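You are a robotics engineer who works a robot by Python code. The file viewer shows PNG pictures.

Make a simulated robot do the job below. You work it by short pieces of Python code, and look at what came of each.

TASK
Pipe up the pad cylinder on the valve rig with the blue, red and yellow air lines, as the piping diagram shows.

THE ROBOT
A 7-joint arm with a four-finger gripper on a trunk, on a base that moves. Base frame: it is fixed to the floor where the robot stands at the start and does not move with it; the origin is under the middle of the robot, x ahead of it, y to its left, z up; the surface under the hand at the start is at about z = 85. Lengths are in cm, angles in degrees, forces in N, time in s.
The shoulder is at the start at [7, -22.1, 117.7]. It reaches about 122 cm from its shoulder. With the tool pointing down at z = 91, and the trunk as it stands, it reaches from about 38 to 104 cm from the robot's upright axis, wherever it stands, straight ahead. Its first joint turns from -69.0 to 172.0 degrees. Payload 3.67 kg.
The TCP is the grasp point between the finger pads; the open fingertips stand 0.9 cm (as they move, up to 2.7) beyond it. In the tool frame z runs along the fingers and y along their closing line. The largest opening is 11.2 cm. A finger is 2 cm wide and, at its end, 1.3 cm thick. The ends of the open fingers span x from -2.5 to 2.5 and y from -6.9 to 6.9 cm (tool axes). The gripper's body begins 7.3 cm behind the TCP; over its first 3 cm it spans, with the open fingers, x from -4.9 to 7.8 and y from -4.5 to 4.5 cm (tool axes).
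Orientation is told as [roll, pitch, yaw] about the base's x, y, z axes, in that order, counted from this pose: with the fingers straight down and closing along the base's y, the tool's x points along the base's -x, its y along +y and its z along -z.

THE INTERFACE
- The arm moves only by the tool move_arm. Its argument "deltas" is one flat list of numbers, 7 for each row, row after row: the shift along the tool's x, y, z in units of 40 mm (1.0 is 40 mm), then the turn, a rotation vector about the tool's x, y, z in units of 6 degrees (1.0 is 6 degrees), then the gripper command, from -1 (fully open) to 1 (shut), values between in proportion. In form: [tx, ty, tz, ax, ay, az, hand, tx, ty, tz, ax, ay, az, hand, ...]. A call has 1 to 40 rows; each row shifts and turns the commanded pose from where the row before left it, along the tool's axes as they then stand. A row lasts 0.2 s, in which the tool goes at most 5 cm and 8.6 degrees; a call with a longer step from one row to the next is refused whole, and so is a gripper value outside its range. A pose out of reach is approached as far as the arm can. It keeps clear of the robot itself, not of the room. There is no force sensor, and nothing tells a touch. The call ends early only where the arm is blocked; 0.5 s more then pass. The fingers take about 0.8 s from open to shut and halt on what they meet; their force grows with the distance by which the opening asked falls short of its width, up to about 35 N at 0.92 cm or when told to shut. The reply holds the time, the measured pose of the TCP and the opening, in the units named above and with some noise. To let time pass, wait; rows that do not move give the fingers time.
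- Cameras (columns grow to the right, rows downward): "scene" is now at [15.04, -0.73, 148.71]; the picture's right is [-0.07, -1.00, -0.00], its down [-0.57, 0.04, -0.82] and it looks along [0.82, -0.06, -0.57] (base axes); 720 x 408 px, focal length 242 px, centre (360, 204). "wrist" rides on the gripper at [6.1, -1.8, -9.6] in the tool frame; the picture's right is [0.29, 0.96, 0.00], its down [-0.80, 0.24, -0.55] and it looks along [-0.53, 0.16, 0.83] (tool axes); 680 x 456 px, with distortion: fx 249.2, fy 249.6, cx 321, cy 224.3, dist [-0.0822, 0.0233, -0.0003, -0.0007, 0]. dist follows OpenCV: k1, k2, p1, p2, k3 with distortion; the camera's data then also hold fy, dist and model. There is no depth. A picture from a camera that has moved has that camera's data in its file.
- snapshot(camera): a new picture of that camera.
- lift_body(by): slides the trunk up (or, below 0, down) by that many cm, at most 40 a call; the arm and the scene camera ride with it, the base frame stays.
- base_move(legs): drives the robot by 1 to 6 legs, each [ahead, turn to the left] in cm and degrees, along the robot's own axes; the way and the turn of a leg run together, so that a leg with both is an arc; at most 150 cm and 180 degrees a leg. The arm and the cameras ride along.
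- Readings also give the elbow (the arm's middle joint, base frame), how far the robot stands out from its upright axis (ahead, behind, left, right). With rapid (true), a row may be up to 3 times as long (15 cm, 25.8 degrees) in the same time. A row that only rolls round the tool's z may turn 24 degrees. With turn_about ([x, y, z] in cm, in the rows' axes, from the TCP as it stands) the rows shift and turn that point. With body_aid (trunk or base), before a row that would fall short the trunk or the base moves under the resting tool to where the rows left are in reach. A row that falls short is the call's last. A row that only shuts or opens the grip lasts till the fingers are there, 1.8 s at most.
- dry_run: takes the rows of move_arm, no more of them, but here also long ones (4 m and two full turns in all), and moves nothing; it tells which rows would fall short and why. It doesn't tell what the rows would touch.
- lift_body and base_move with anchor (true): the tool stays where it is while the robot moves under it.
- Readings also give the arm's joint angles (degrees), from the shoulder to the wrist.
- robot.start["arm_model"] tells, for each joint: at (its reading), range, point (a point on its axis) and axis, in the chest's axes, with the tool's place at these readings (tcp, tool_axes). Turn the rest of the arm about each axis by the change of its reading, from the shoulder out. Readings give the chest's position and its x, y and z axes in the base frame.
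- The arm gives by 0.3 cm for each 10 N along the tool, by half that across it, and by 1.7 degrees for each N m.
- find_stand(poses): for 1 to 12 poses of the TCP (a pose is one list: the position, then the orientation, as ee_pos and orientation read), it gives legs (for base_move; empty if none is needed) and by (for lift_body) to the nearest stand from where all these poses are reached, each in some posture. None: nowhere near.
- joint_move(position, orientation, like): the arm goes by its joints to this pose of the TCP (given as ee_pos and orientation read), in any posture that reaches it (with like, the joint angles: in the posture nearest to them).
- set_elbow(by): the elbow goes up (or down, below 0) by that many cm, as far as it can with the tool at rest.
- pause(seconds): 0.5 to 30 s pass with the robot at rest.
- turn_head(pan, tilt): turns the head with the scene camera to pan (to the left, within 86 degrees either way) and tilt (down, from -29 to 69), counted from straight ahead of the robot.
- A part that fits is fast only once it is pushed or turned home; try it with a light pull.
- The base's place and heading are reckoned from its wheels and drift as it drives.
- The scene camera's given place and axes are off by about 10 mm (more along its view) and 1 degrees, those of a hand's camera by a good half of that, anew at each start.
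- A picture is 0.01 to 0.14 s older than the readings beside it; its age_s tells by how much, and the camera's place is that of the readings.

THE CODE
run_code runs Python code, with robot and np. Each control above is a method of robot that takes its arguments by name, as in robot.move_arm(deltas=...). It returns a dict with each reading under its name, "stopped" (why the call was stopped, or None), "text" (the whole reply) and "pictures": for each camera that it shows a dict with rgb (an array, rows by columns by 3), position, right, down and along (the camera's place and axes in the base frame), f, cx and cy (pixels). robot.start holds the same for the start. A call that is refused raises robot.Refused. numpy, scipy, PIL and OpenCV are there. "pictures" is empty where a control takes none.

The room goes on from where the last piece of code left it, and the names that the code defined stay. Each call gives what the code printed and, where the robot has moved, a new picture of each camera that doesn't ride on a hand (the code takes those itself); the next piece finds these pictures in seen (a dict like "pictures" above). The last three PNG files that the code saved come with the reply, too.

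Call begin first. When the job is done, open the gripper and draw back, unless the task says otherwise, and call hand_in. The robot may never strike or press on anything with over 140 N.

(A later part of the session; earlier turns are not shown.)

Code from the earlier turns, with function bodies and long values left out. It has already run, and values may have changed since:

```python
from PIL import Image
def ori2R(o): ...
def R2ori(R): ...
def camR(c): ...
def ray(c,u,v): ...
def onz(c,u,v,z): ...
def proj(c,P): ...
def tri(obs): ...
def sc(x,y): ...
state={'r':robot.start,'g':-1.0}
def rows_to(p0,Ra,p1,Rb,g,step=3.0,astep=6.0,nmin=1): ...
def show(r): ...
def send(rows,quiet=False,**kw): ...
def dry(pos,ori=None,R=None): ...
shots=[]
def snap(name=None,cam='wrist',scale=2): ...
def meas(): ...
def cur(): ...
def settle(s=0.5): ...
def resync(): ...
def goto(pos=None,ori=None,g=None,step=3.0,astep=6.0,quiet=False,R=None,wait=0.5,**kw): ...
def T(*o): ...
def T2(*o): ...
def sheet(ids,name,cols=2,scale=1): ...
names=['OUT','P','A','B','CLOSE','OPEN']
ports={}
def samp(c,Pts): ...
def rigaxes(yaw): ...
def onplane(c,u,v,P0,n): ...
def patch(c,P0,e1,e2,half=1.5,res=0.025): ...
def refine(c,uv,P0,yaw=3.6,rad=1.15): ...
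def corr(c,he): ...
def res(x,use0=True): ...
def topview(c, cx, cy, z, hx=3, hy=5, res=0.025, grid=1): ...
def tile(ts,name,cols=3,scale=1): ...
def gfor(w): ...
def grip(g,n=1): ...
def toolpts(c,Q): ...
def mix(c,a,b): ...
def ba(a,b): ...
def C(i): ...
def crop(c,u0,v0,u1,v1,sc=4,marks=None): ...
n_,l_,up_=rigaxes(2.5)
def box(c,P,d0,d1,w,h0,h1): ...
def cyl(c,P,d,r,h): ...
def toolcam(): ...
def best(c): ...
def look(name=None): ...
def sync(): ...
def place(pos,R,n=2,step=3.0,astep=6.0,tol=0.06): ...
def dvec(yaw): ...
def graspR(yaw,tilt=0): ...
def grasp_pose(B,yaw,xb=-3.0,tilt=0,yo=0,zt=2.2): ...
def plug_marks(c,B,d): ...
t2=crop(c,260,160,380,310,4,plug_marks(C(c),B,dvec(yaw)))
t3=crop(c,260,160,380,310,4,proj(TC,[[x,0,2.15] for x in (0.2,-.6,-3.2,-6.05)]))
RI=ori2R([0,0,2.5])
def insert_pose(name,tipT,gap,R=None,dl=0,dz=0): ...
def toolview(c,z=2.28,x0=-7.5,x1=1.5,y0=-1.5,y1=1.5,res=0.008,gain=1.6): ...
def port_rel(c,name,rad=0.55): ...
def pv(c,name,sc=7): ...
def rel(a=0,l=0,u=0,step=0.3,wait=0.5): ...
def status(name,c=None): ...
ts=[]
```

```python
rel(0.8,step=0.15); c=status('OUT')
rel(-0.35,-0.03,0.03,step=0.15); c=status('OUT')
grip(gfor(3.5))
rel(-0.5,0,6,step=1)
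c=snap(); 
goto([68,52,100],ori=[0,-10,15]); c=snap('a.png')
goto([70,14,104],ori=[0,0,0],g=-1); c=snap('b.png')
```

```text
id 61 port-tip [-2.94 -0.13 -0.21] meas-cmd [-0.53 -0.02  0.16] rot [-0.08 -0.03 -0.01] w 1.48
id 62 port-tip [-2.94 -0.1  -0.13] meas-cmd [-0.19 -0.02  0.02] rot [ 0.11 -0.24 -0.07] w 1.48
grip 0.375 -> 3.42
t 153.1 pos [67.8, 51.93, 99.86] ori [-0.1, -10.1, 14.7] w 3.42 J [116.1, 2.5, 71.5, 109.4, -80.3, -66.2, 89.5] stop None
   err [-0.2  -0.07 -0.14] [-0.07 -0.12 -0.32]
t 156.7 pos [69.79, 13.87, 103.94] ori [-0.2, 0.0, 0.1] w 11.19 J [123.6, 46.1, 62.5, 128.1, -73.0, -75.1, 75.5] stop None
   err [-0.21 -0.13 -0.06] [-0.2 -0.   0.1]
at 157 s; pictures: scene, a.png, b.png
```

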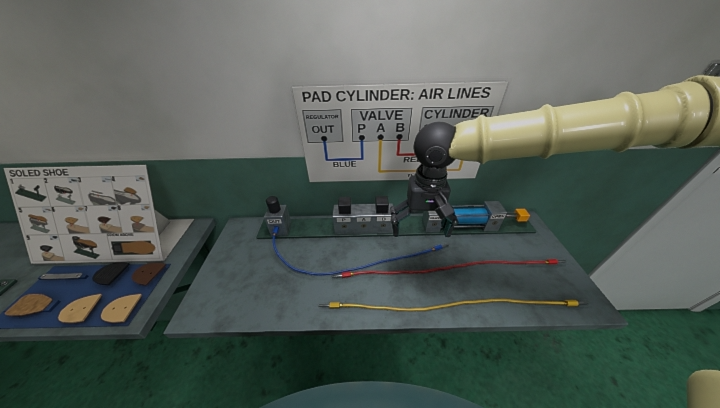

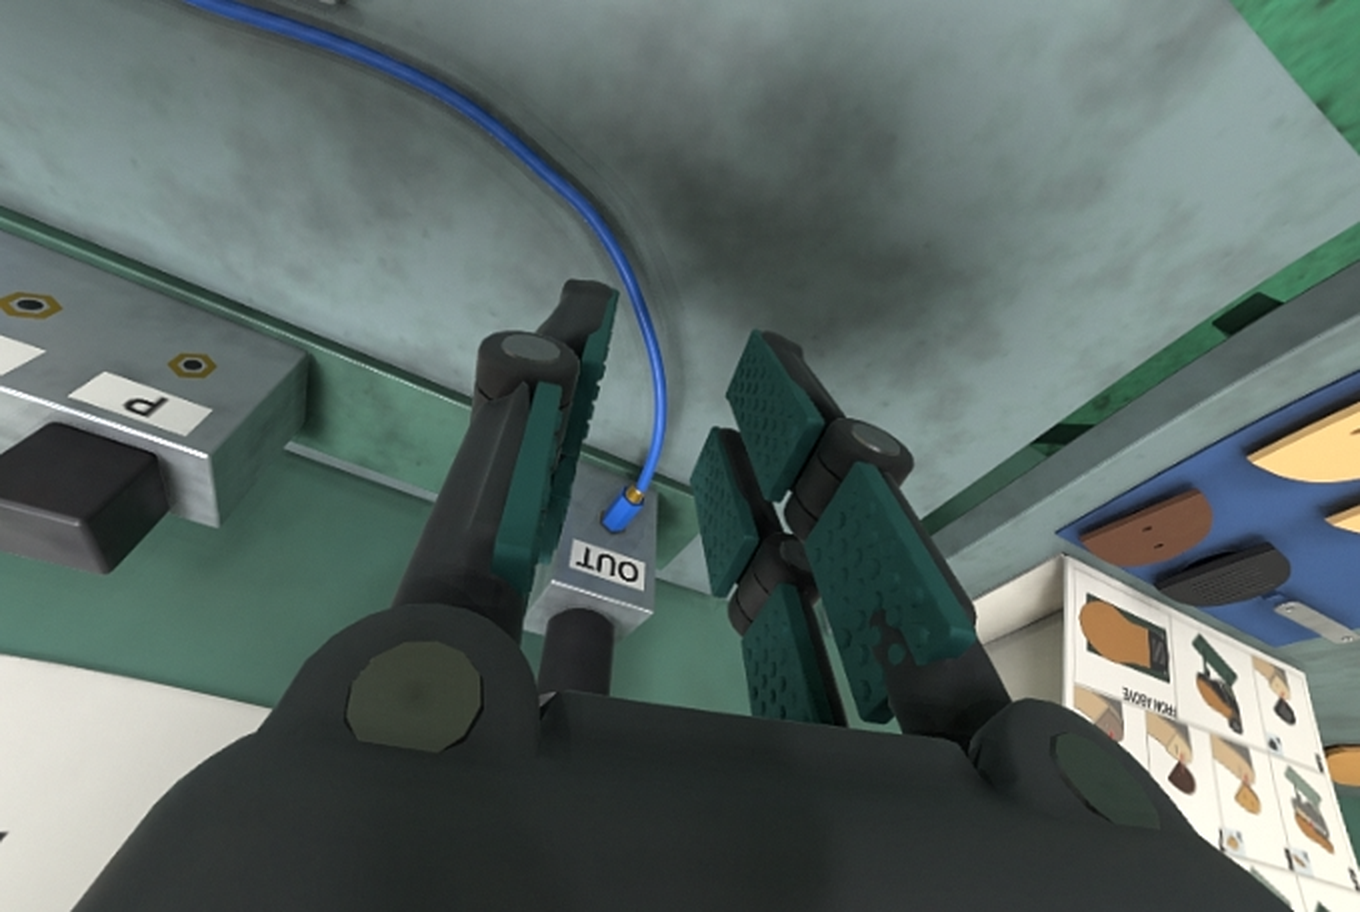

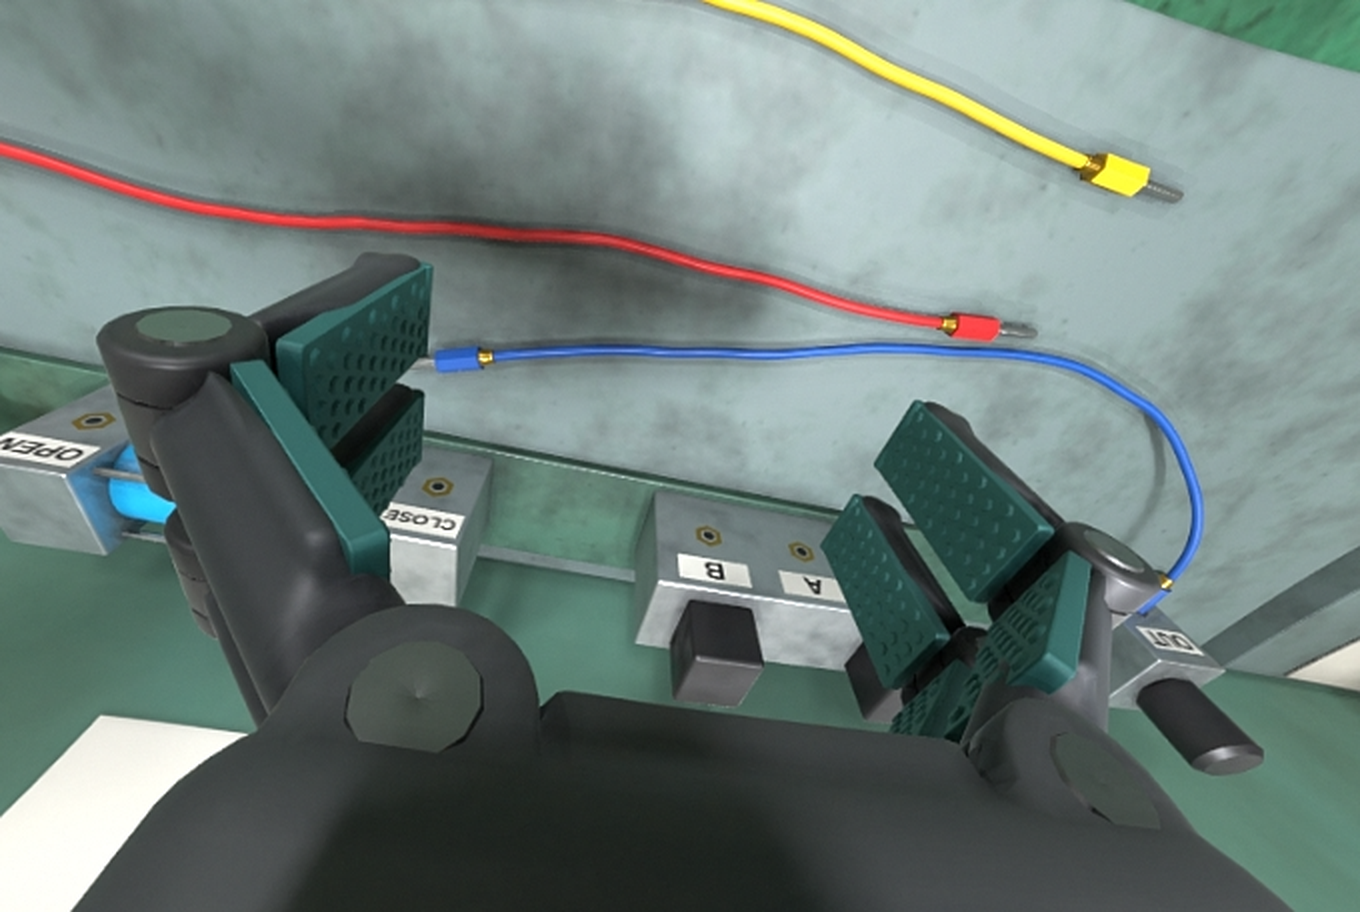

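```python
c=shots[-1]
a=onz(C(c),480/2,357/2,85.72);b=onz(C(c),436/2,362/2,85.72); print(a,b,np.degrees(np.arctan2(*(b-a)[[1,0]])))
B=b; yaw=-73
P,R=grasp_pose(B,yaw,-3.1,0)
goto(P+[-1,0,12],R=R,g=gfor(5))
c=place(P+[0,0,5],R,n=1)
tile([topview(C(c),B[0],B[1],85.72,4,6,0.012)],'a.png',1)
Image.fromarray(c['rgb']).resize((1360,912),Image.LANCZOS).save('b.png')
```

```text
[77.72  5.83 85.72] [78.77  3.27 85.72] -67.75387277018925
t 160.2 pos [76.88, 6.11, 100.08] ori [-0.1, 0.1, -73.3] w 4.96 J [125.3, 49.7, 52.5, 120.5, -74.8, -71.6, 135.7] stop None
   err [ 0.01 -0.12  0.16] [ 0.07  0.12 -0.3 ]
at [77.58  6.12 92.91] [ -0.12   0.07 -73.3 ] err [-0.28 -0.11 -0.01] [ 0.03  0.13 -0.3 ] w 4.96 J [119.8, 48.4, 50.0, 119.5, -80.3, -66.4, 137.0] id 66
at 162 s; pictures: scene, a.png, b.png
```

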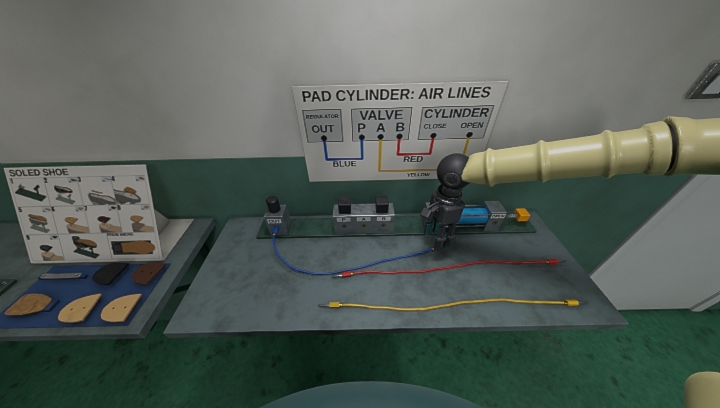

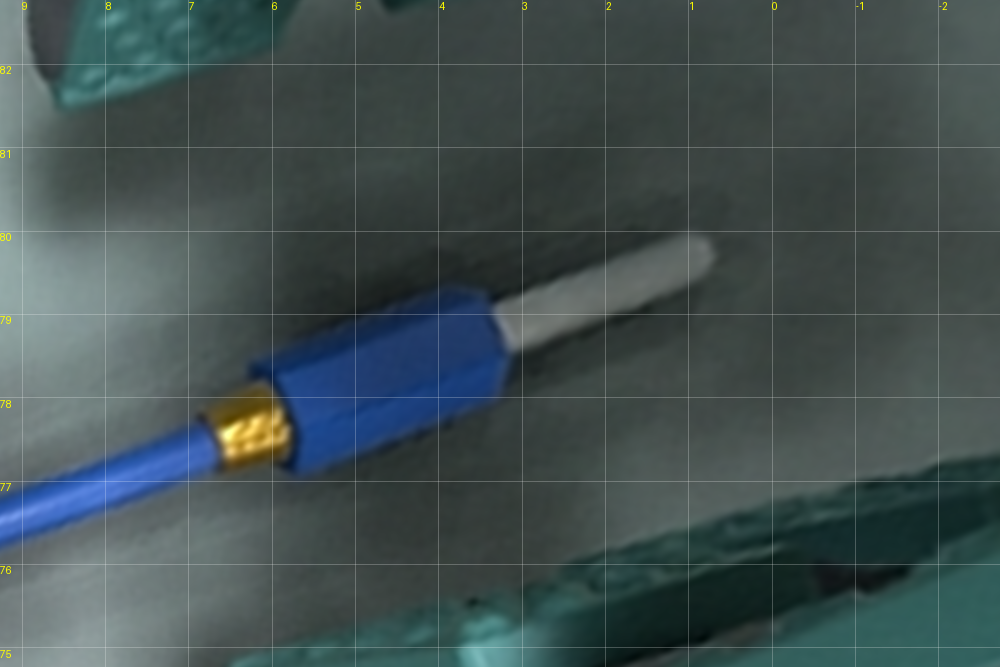

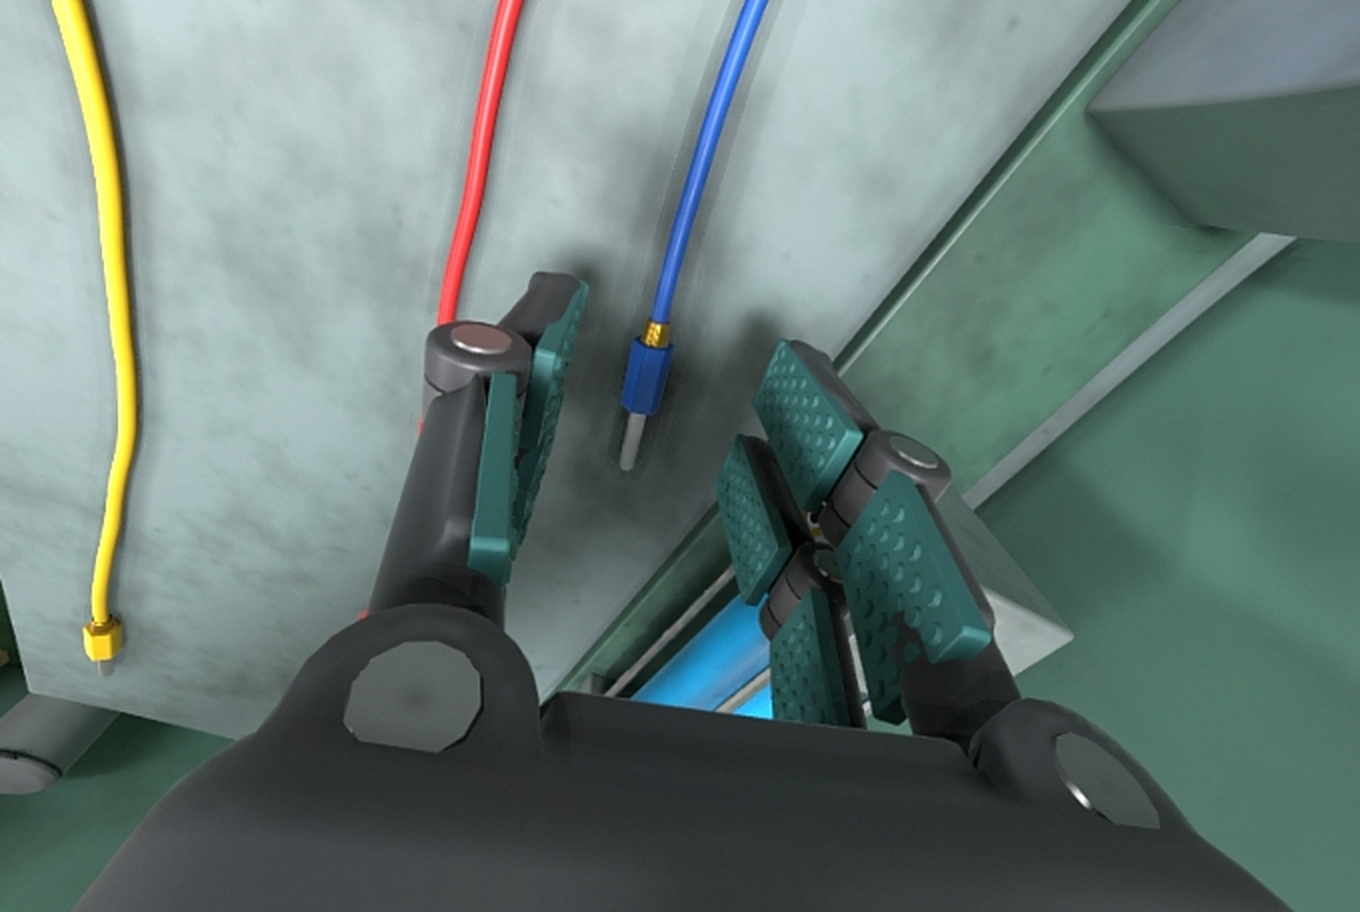

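```python
def descend(B,yaw,xb=-3.1,tilt=0,w=3.4,yo=0.07,zt=2.1):
    P,R=grasp_pose(B,yaw,xb,tilt,yo=yo,zt=zt)
    if abs(state['g']-gfor(w))>1e-6: grip(gfor(w))
    c=place(P+[0,0,2.0],R,step=1.5,n=1)
    c=place(P,R,step=0.5,n=1)
    return c
B=np.array([78.76,3.35,85.72]); yaw=-68.7
c=descend(B,yaw)
zt=(best(c)[1].T@(B-best(c)[0]))[2]; print('plug in tool',best(c)[1].T@(B-best(c)[0]))
tile([toolview(c,zt)],'a.png',1)
Image.fromarray(c['rgb']).resize((1360,912),Image.LANCZOS).save('b.png')
```

```text
grip 0.3928571428571428 -> 3.38
at [77.69  6.27 89.78] [  0.34   0.02 -68.49] err [ 0.12  0.06 -0.04] [ 0.14 -0.31  0.21] w 3.38 J [116.6, 47.8, 49.5, 119.2, -83.7, -64.1, 133.6] id 67
at [77.52  6.23 87.8 ] [ -0.21  -0.22 -68.86] err [-0.05  0.01 -0.02] [-0.29  0.12 -0.16] w 3.38 J [115.0, 47.3, 48.9, 118.9, -85.2, -63.2, 134.6] id 68
plug in tool [-3.12  0.13  2.09]
at 166 s; pictures: scene, a.png, b.png
```

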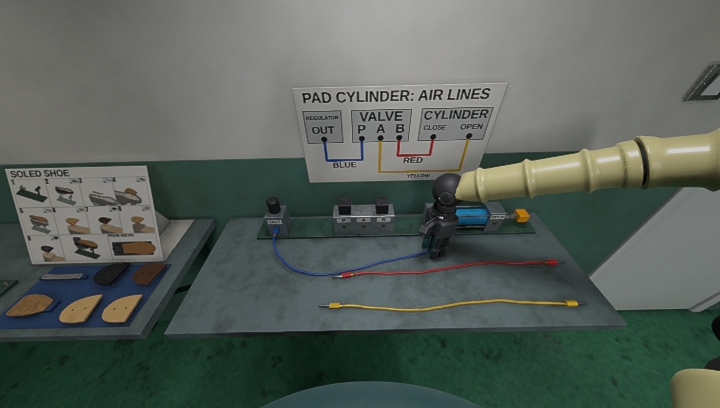

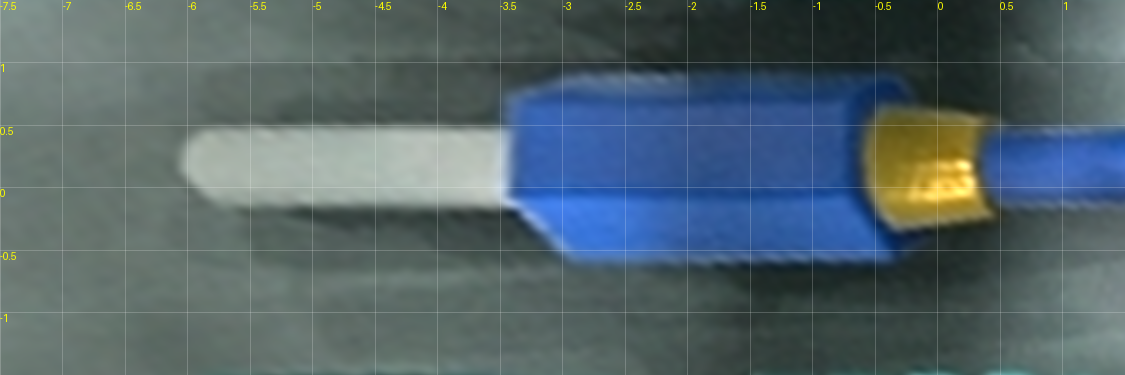

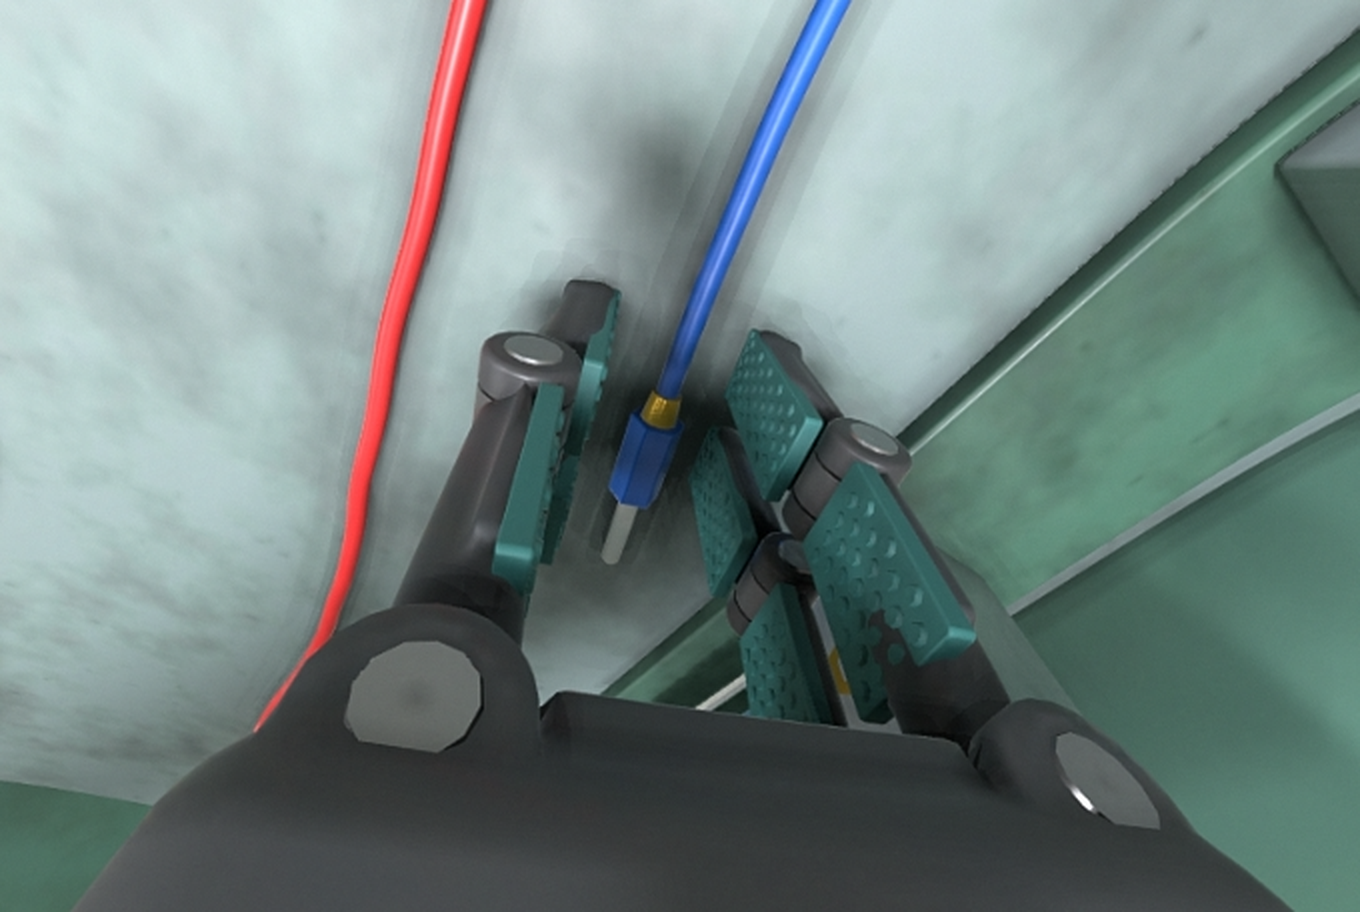

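```python
def close_lift(zt,dv=(0,0,3)):
    c0=snap()
    grip(gfor(1.2)); grip(1.0)
    c1=snap(); print('z at grasp',best(c0)[0][2],best(c1)[0][2])
    goto(cur()[0]+dv,step=0.7,quiet=True)
    c2=snap(); print('w',state['r']['grip_width'])
    tile([toolview(x,zt) for x in (c0,c1,c2)],'a.png',1)
    return c2
c=close_lift(2.09,(-0.5,1,3))
```

```text
grip 0.7857142857142857 -> 1.34
grip 1.0 -> 1.34
z at grasp 87.80093899576028 87.81763415773634
w 1.34
at 170 s; pictures: scene, a.png
```

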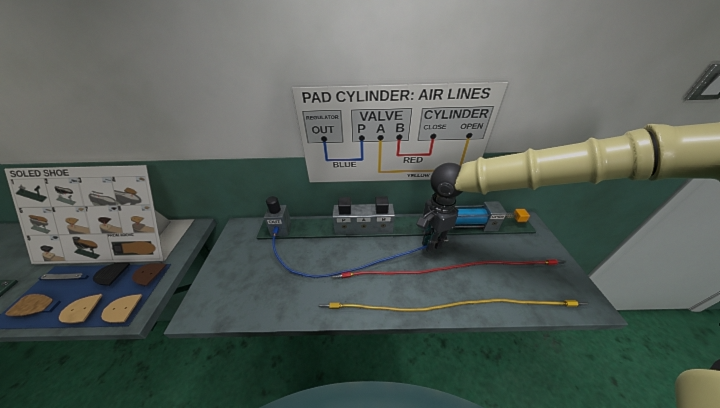

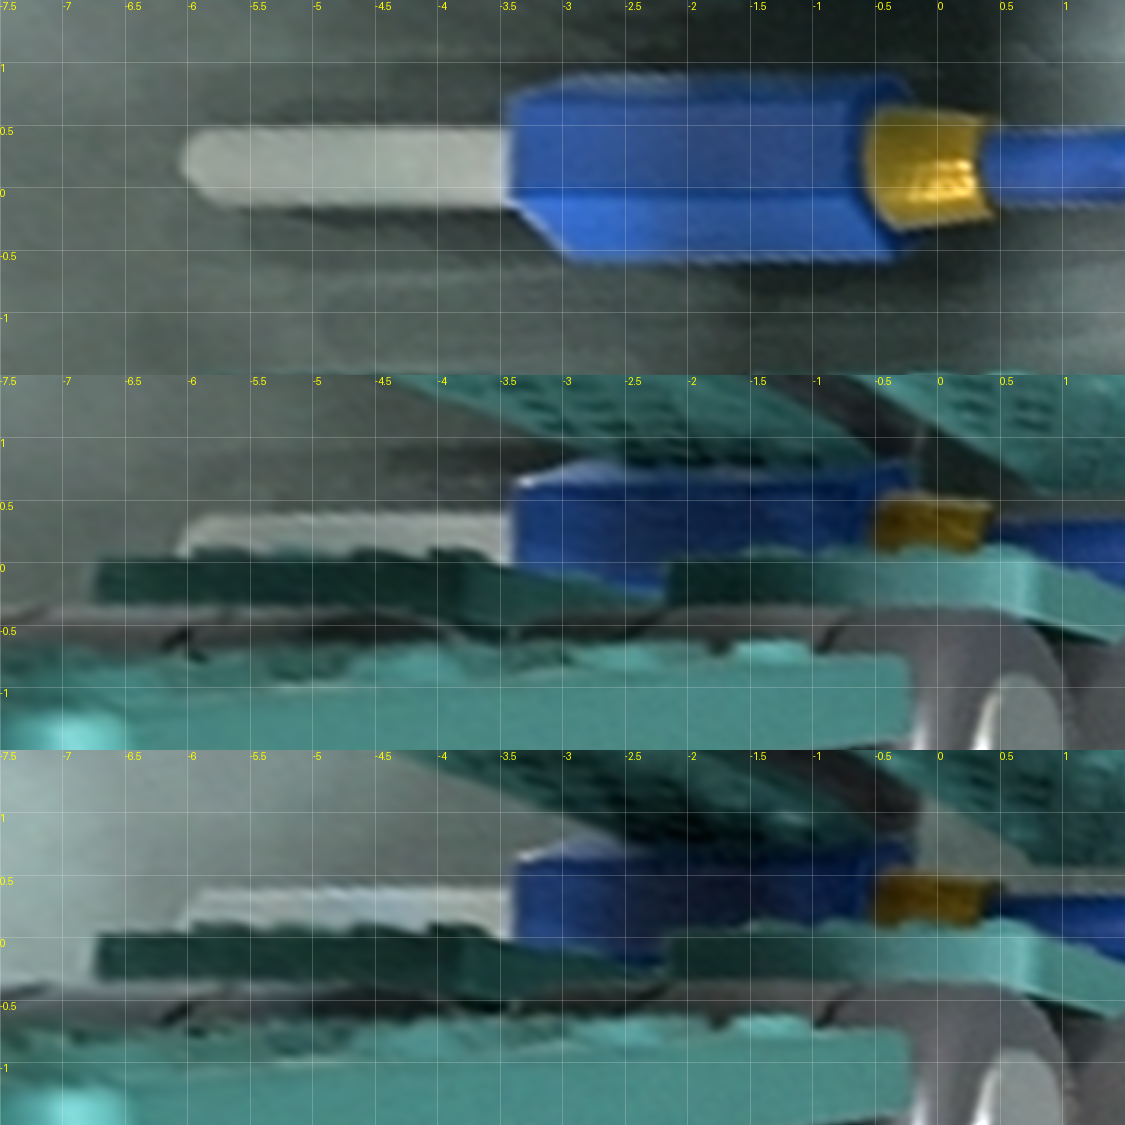

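```python
tipT=np.array([-5.95,0.08,2.04])
for n in names: ports[n][2]=89.98
def scene_crop(sc=4,box=(220,170,480,350)):
    cs=snap(None,'scene'); return crop(cs,*box,sc)
goto([76,13,102],R=graspR(-65),step=2,wait=0.3,quiet=True); t1=scene_crop(3)
goto([76,24,109],R=graspR(-50),step=2,wait=0.3,quiet=True); t2=scene_crop(3)
goto([76,34,110],R=graspR(-28),step=2,astep=4,wait=0.3); t3=scene_crop(3)
tile([t1,t2,t3],'a.png',2)
c=snap('b.png')
```

```text
Traceback (most recent call last):
  File "code37", line 6, in <module>
    goto([76,13,102],R=graspR(-65),step=2,wait=0.3,quiet=True); t1=scene_crop(3)
    ~~~~^^^^^^^^^^^^^^^^^^^^^^^^^^^^^^^^^^^^^^^^^^^^^^^^^^^^^^
  File "code5", line 20, in goto
    if wait: r=settle(wait)
               ~~~~~~^^^^^^
  File "code5", line 7, in settle
    state['r']=robot.pause(seconds=s); return state['r']
               ~~~~~~~~~~~^^^^^^^^^^^
Refused: 0.3 is not a number from 0.5 to 30
at 172 s; pictures: scene
```

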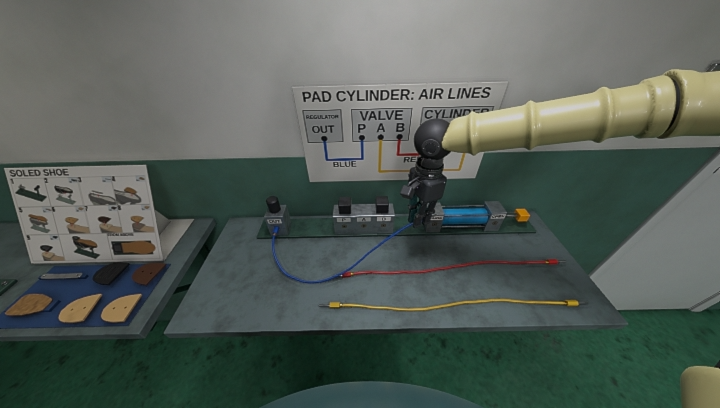

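```python
t0=scene_crop(3)
goto([77,17,113],R=graspR(-62),step=2,quiet=True); t1=scene_crop(3)
goto([78,26,115],R=graspR(-50),step=2,quiet=True); t2=scene_crop(3)
tile([t0,t1,t2],'a.png',2)
c=snap('b.png')
```

```text
at 178 s; pictures: scene, a.png, b.png
```

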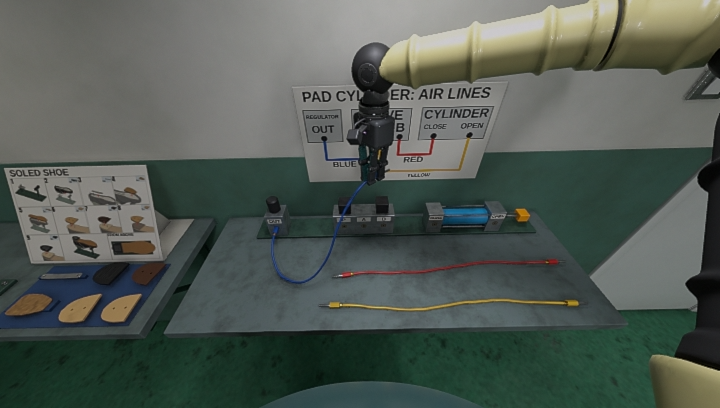

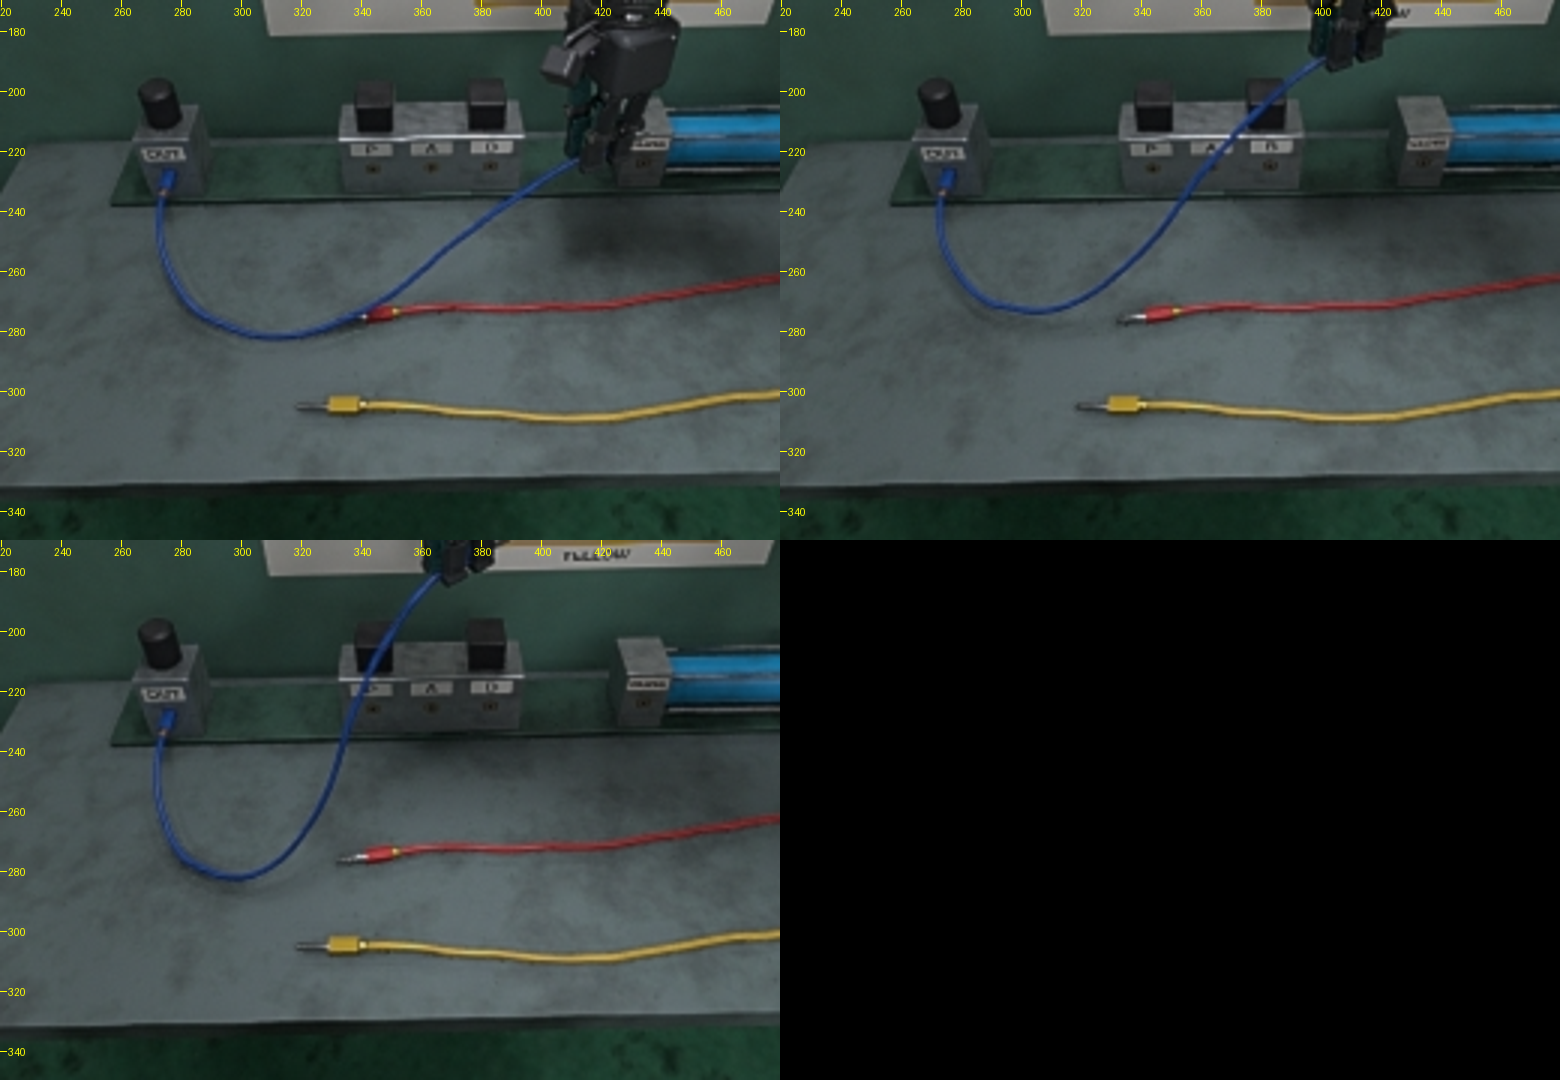

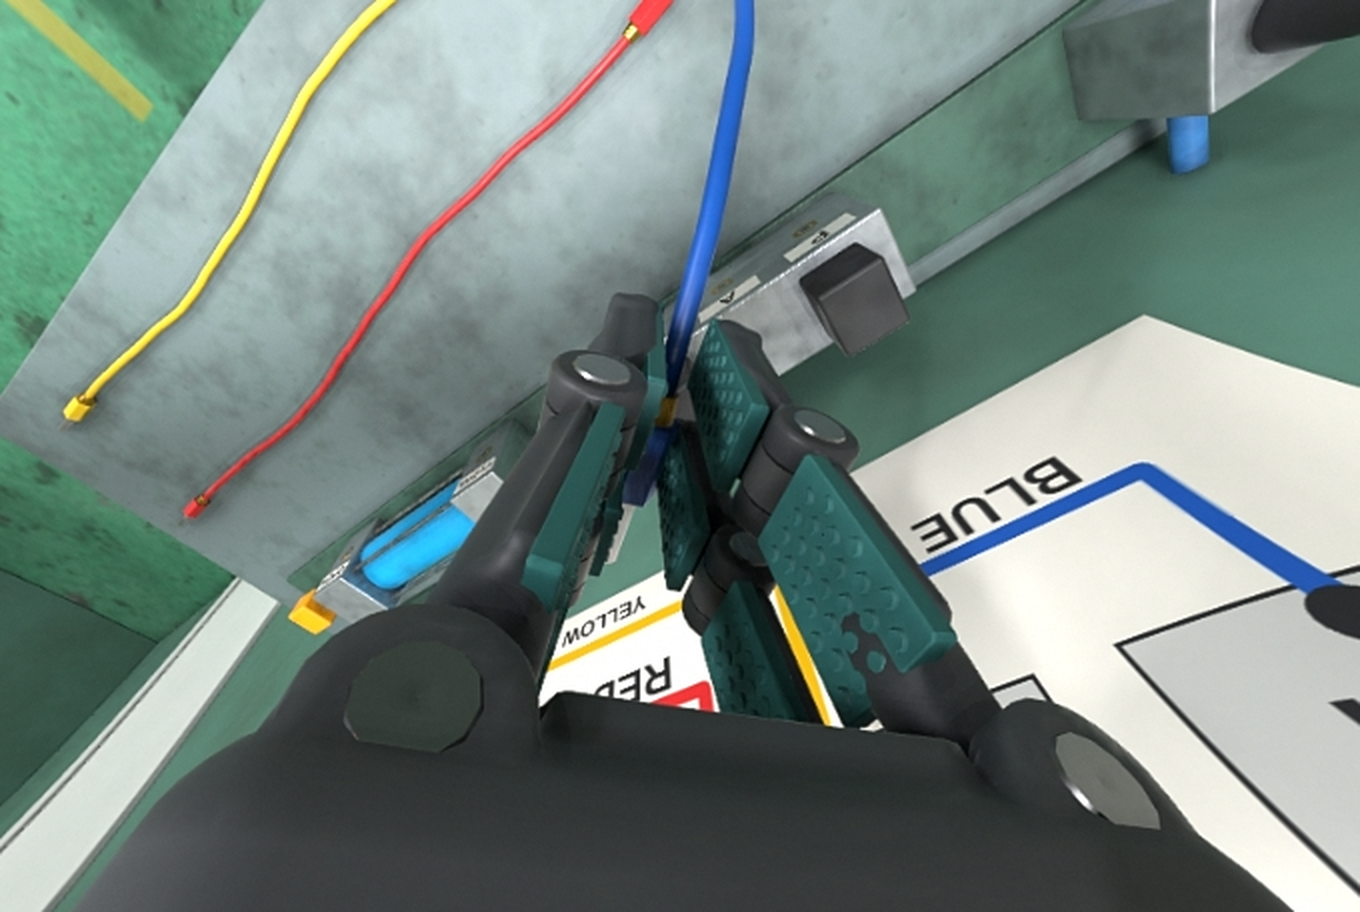

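```python
goto([76,38,108],R=graspR(-35),step=2,astep=4,quiet=True); t0=scene_crop(3)
goto([75,39,95],R=graspR(-25),step=2,astep=4,quiet=True); t1=scene_crop(3)
c=place(insert_pose('P',tipT,2.5,dl=-0.4),RI,step=1.5,astep=4,n=1); t2=scene_crop(3)
port_rel(c,'P')
tile([t0,t1,t2],'a.png',2)
Image.fromarray(c['rgb']).resize((1360,912),Image.LANCZOS).save('b.png')
tile([toolview(shots[70],2.04),toolview(c,2.04)],'c.png',1)
```

```text
at [74.91 34.34 91.81] [ 0.22 -0.13  2.64] err [ 0.06  0.07 -0.21] [ 0.22 -0.12  0.14] w 1.34 J [109.9, 20.2, 63.5, 112.3, -78.9, -65.5, 84.1] id 78
P uv [299.45 305.37] pred [298.44 306.7 ] | port-tip (ahead,left,up) image [2.43 0.38 0.07] pose [2.43 0.31 0.2 ] id 78
at 185 s; pictures: scene, a.png, b.png, c.png
```

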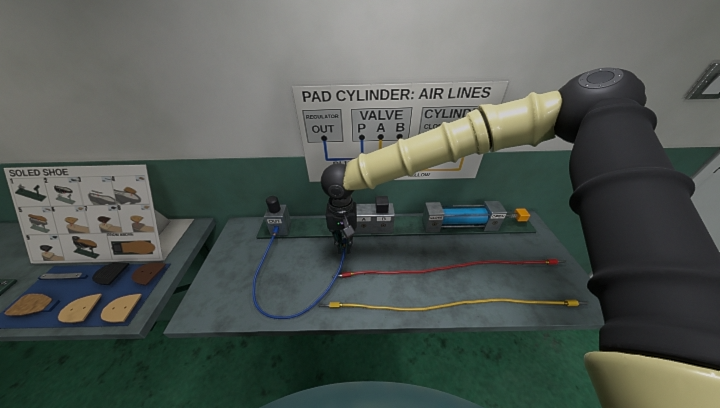

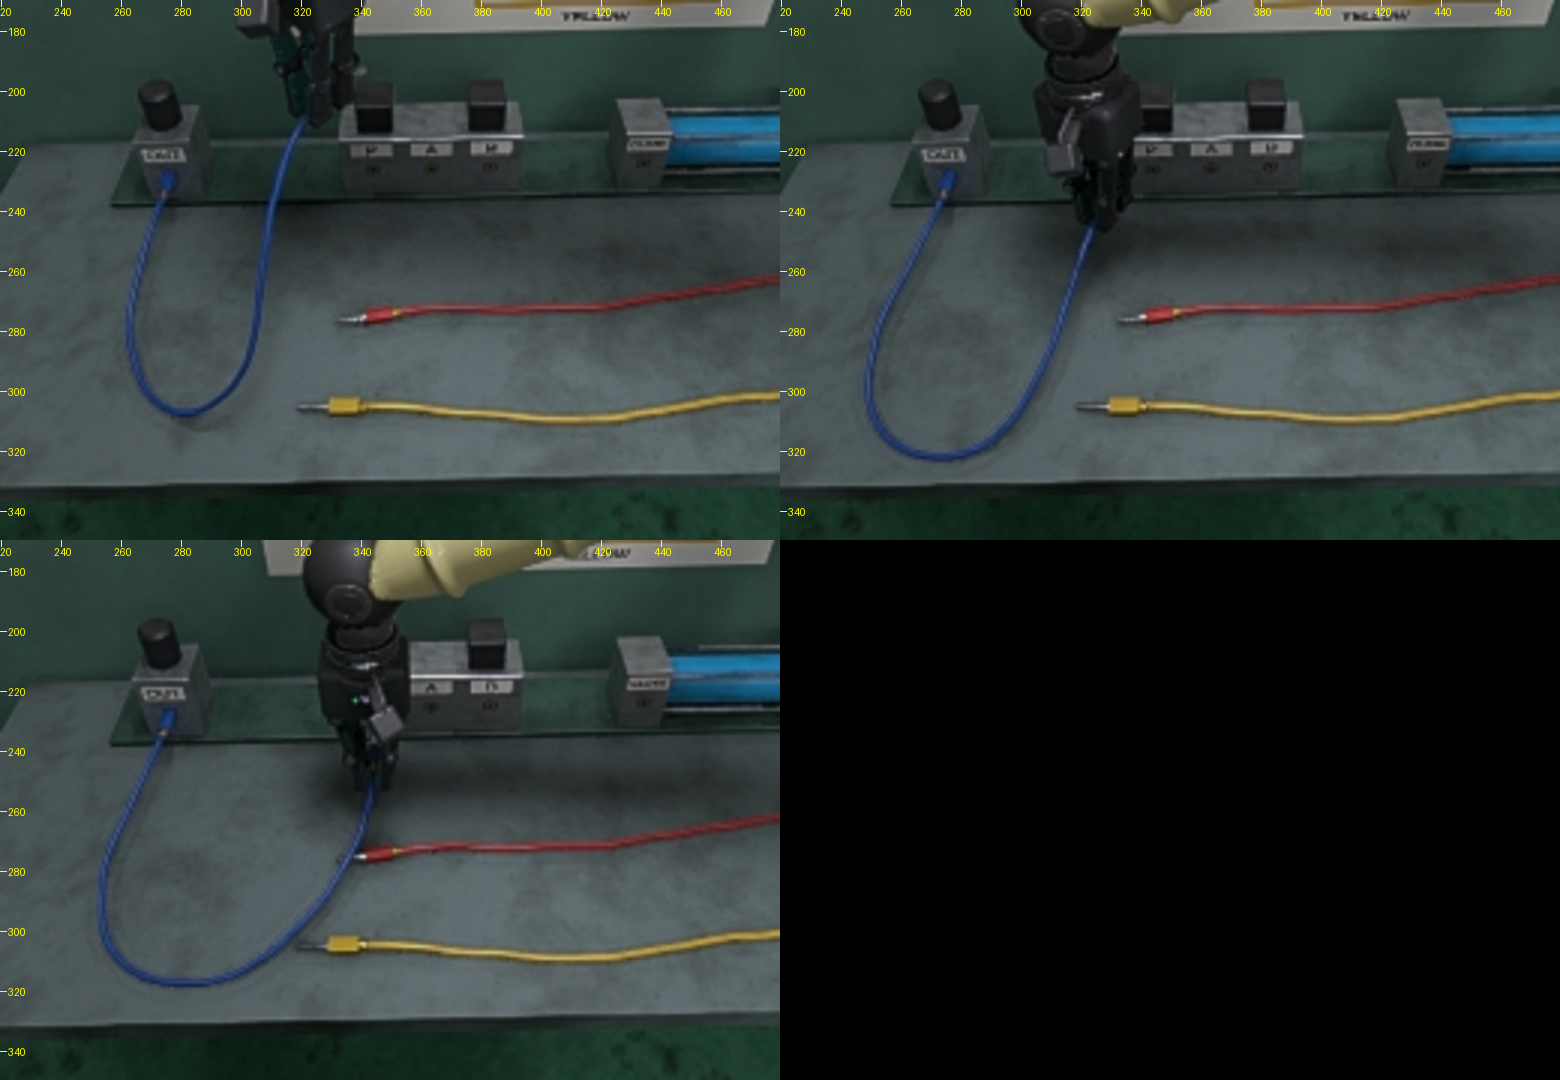

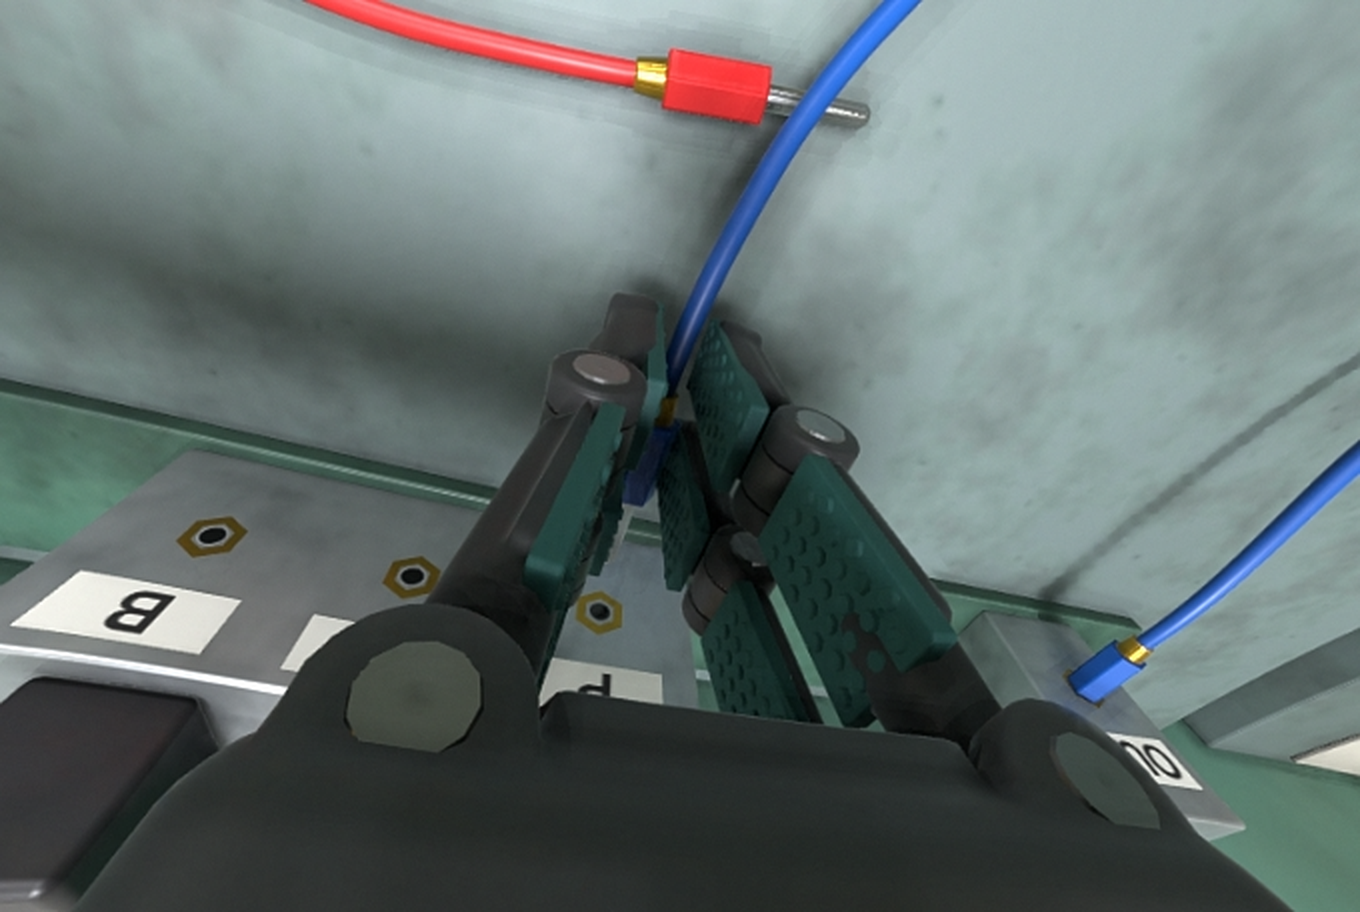

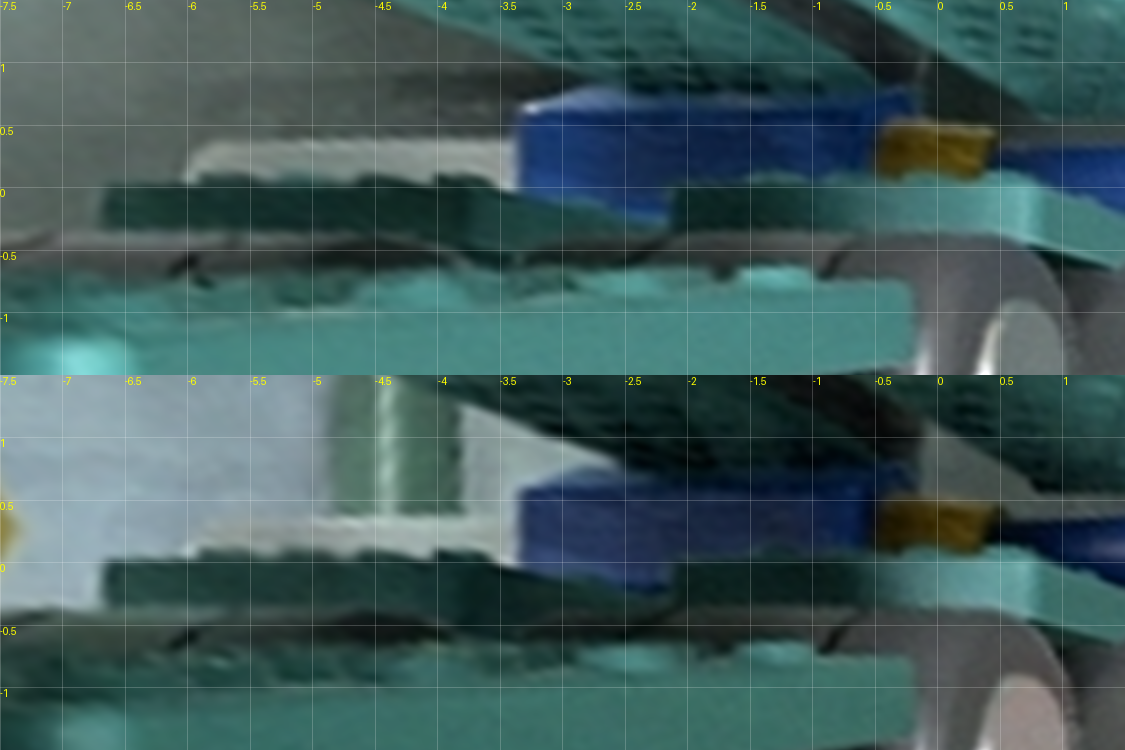

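```python
def approach(name):
    ts=[]
    c=snap(); uv,d,d0=port_rel(c,name)
    rel(d[0]-1.5,d[1],0.7*d[2]+0.3*d0[2]); c=snap(); uv,d,d0=port_rel(c,name); ts.append(pv(c,name))
    rel(d[0]-1.0,d[1],0.7*d[2]+0.3*d0[2]); c=snap(); uv,d,d0=port_rel(c,name,0.45); ts.append(pv(c,name))
    rel(0.7,d[1]*0.7,0.5*d[2]+0.2*d0[2]); c=status(name); ts.append(pv(c,name))
    tile(ts,'a.png',3)
approach('P')
```

```text
P uv [299.45 305.38] pred [298.44 306.7 ] | port-tip (ahead,left,up) image [2.43 0.38 0.07] pose [2.43 0.31 0.2 ] id 80
P uv [292.8  292.36] pred [297.08 292.95] | port-tip (ahead,left,up) image [ 1.5  -0.33 -0.19] pose [ 1.5  -0.03 -0.21] id 81
P uv [304.94 291.39] pred [304.72 292.52] | port-tip (ahead,left,up) image [ 1.03  0.43 -0.06] pose [1.03 0.41 0.04] id 82
id 83 port-tip [0.31 0.1  0.04] meas-cmd [-0.01 -0.13  0.26] rot [-0.02 -0.03 -0.02] w 1.34
at 190 s; pictures: scene, a.png
```

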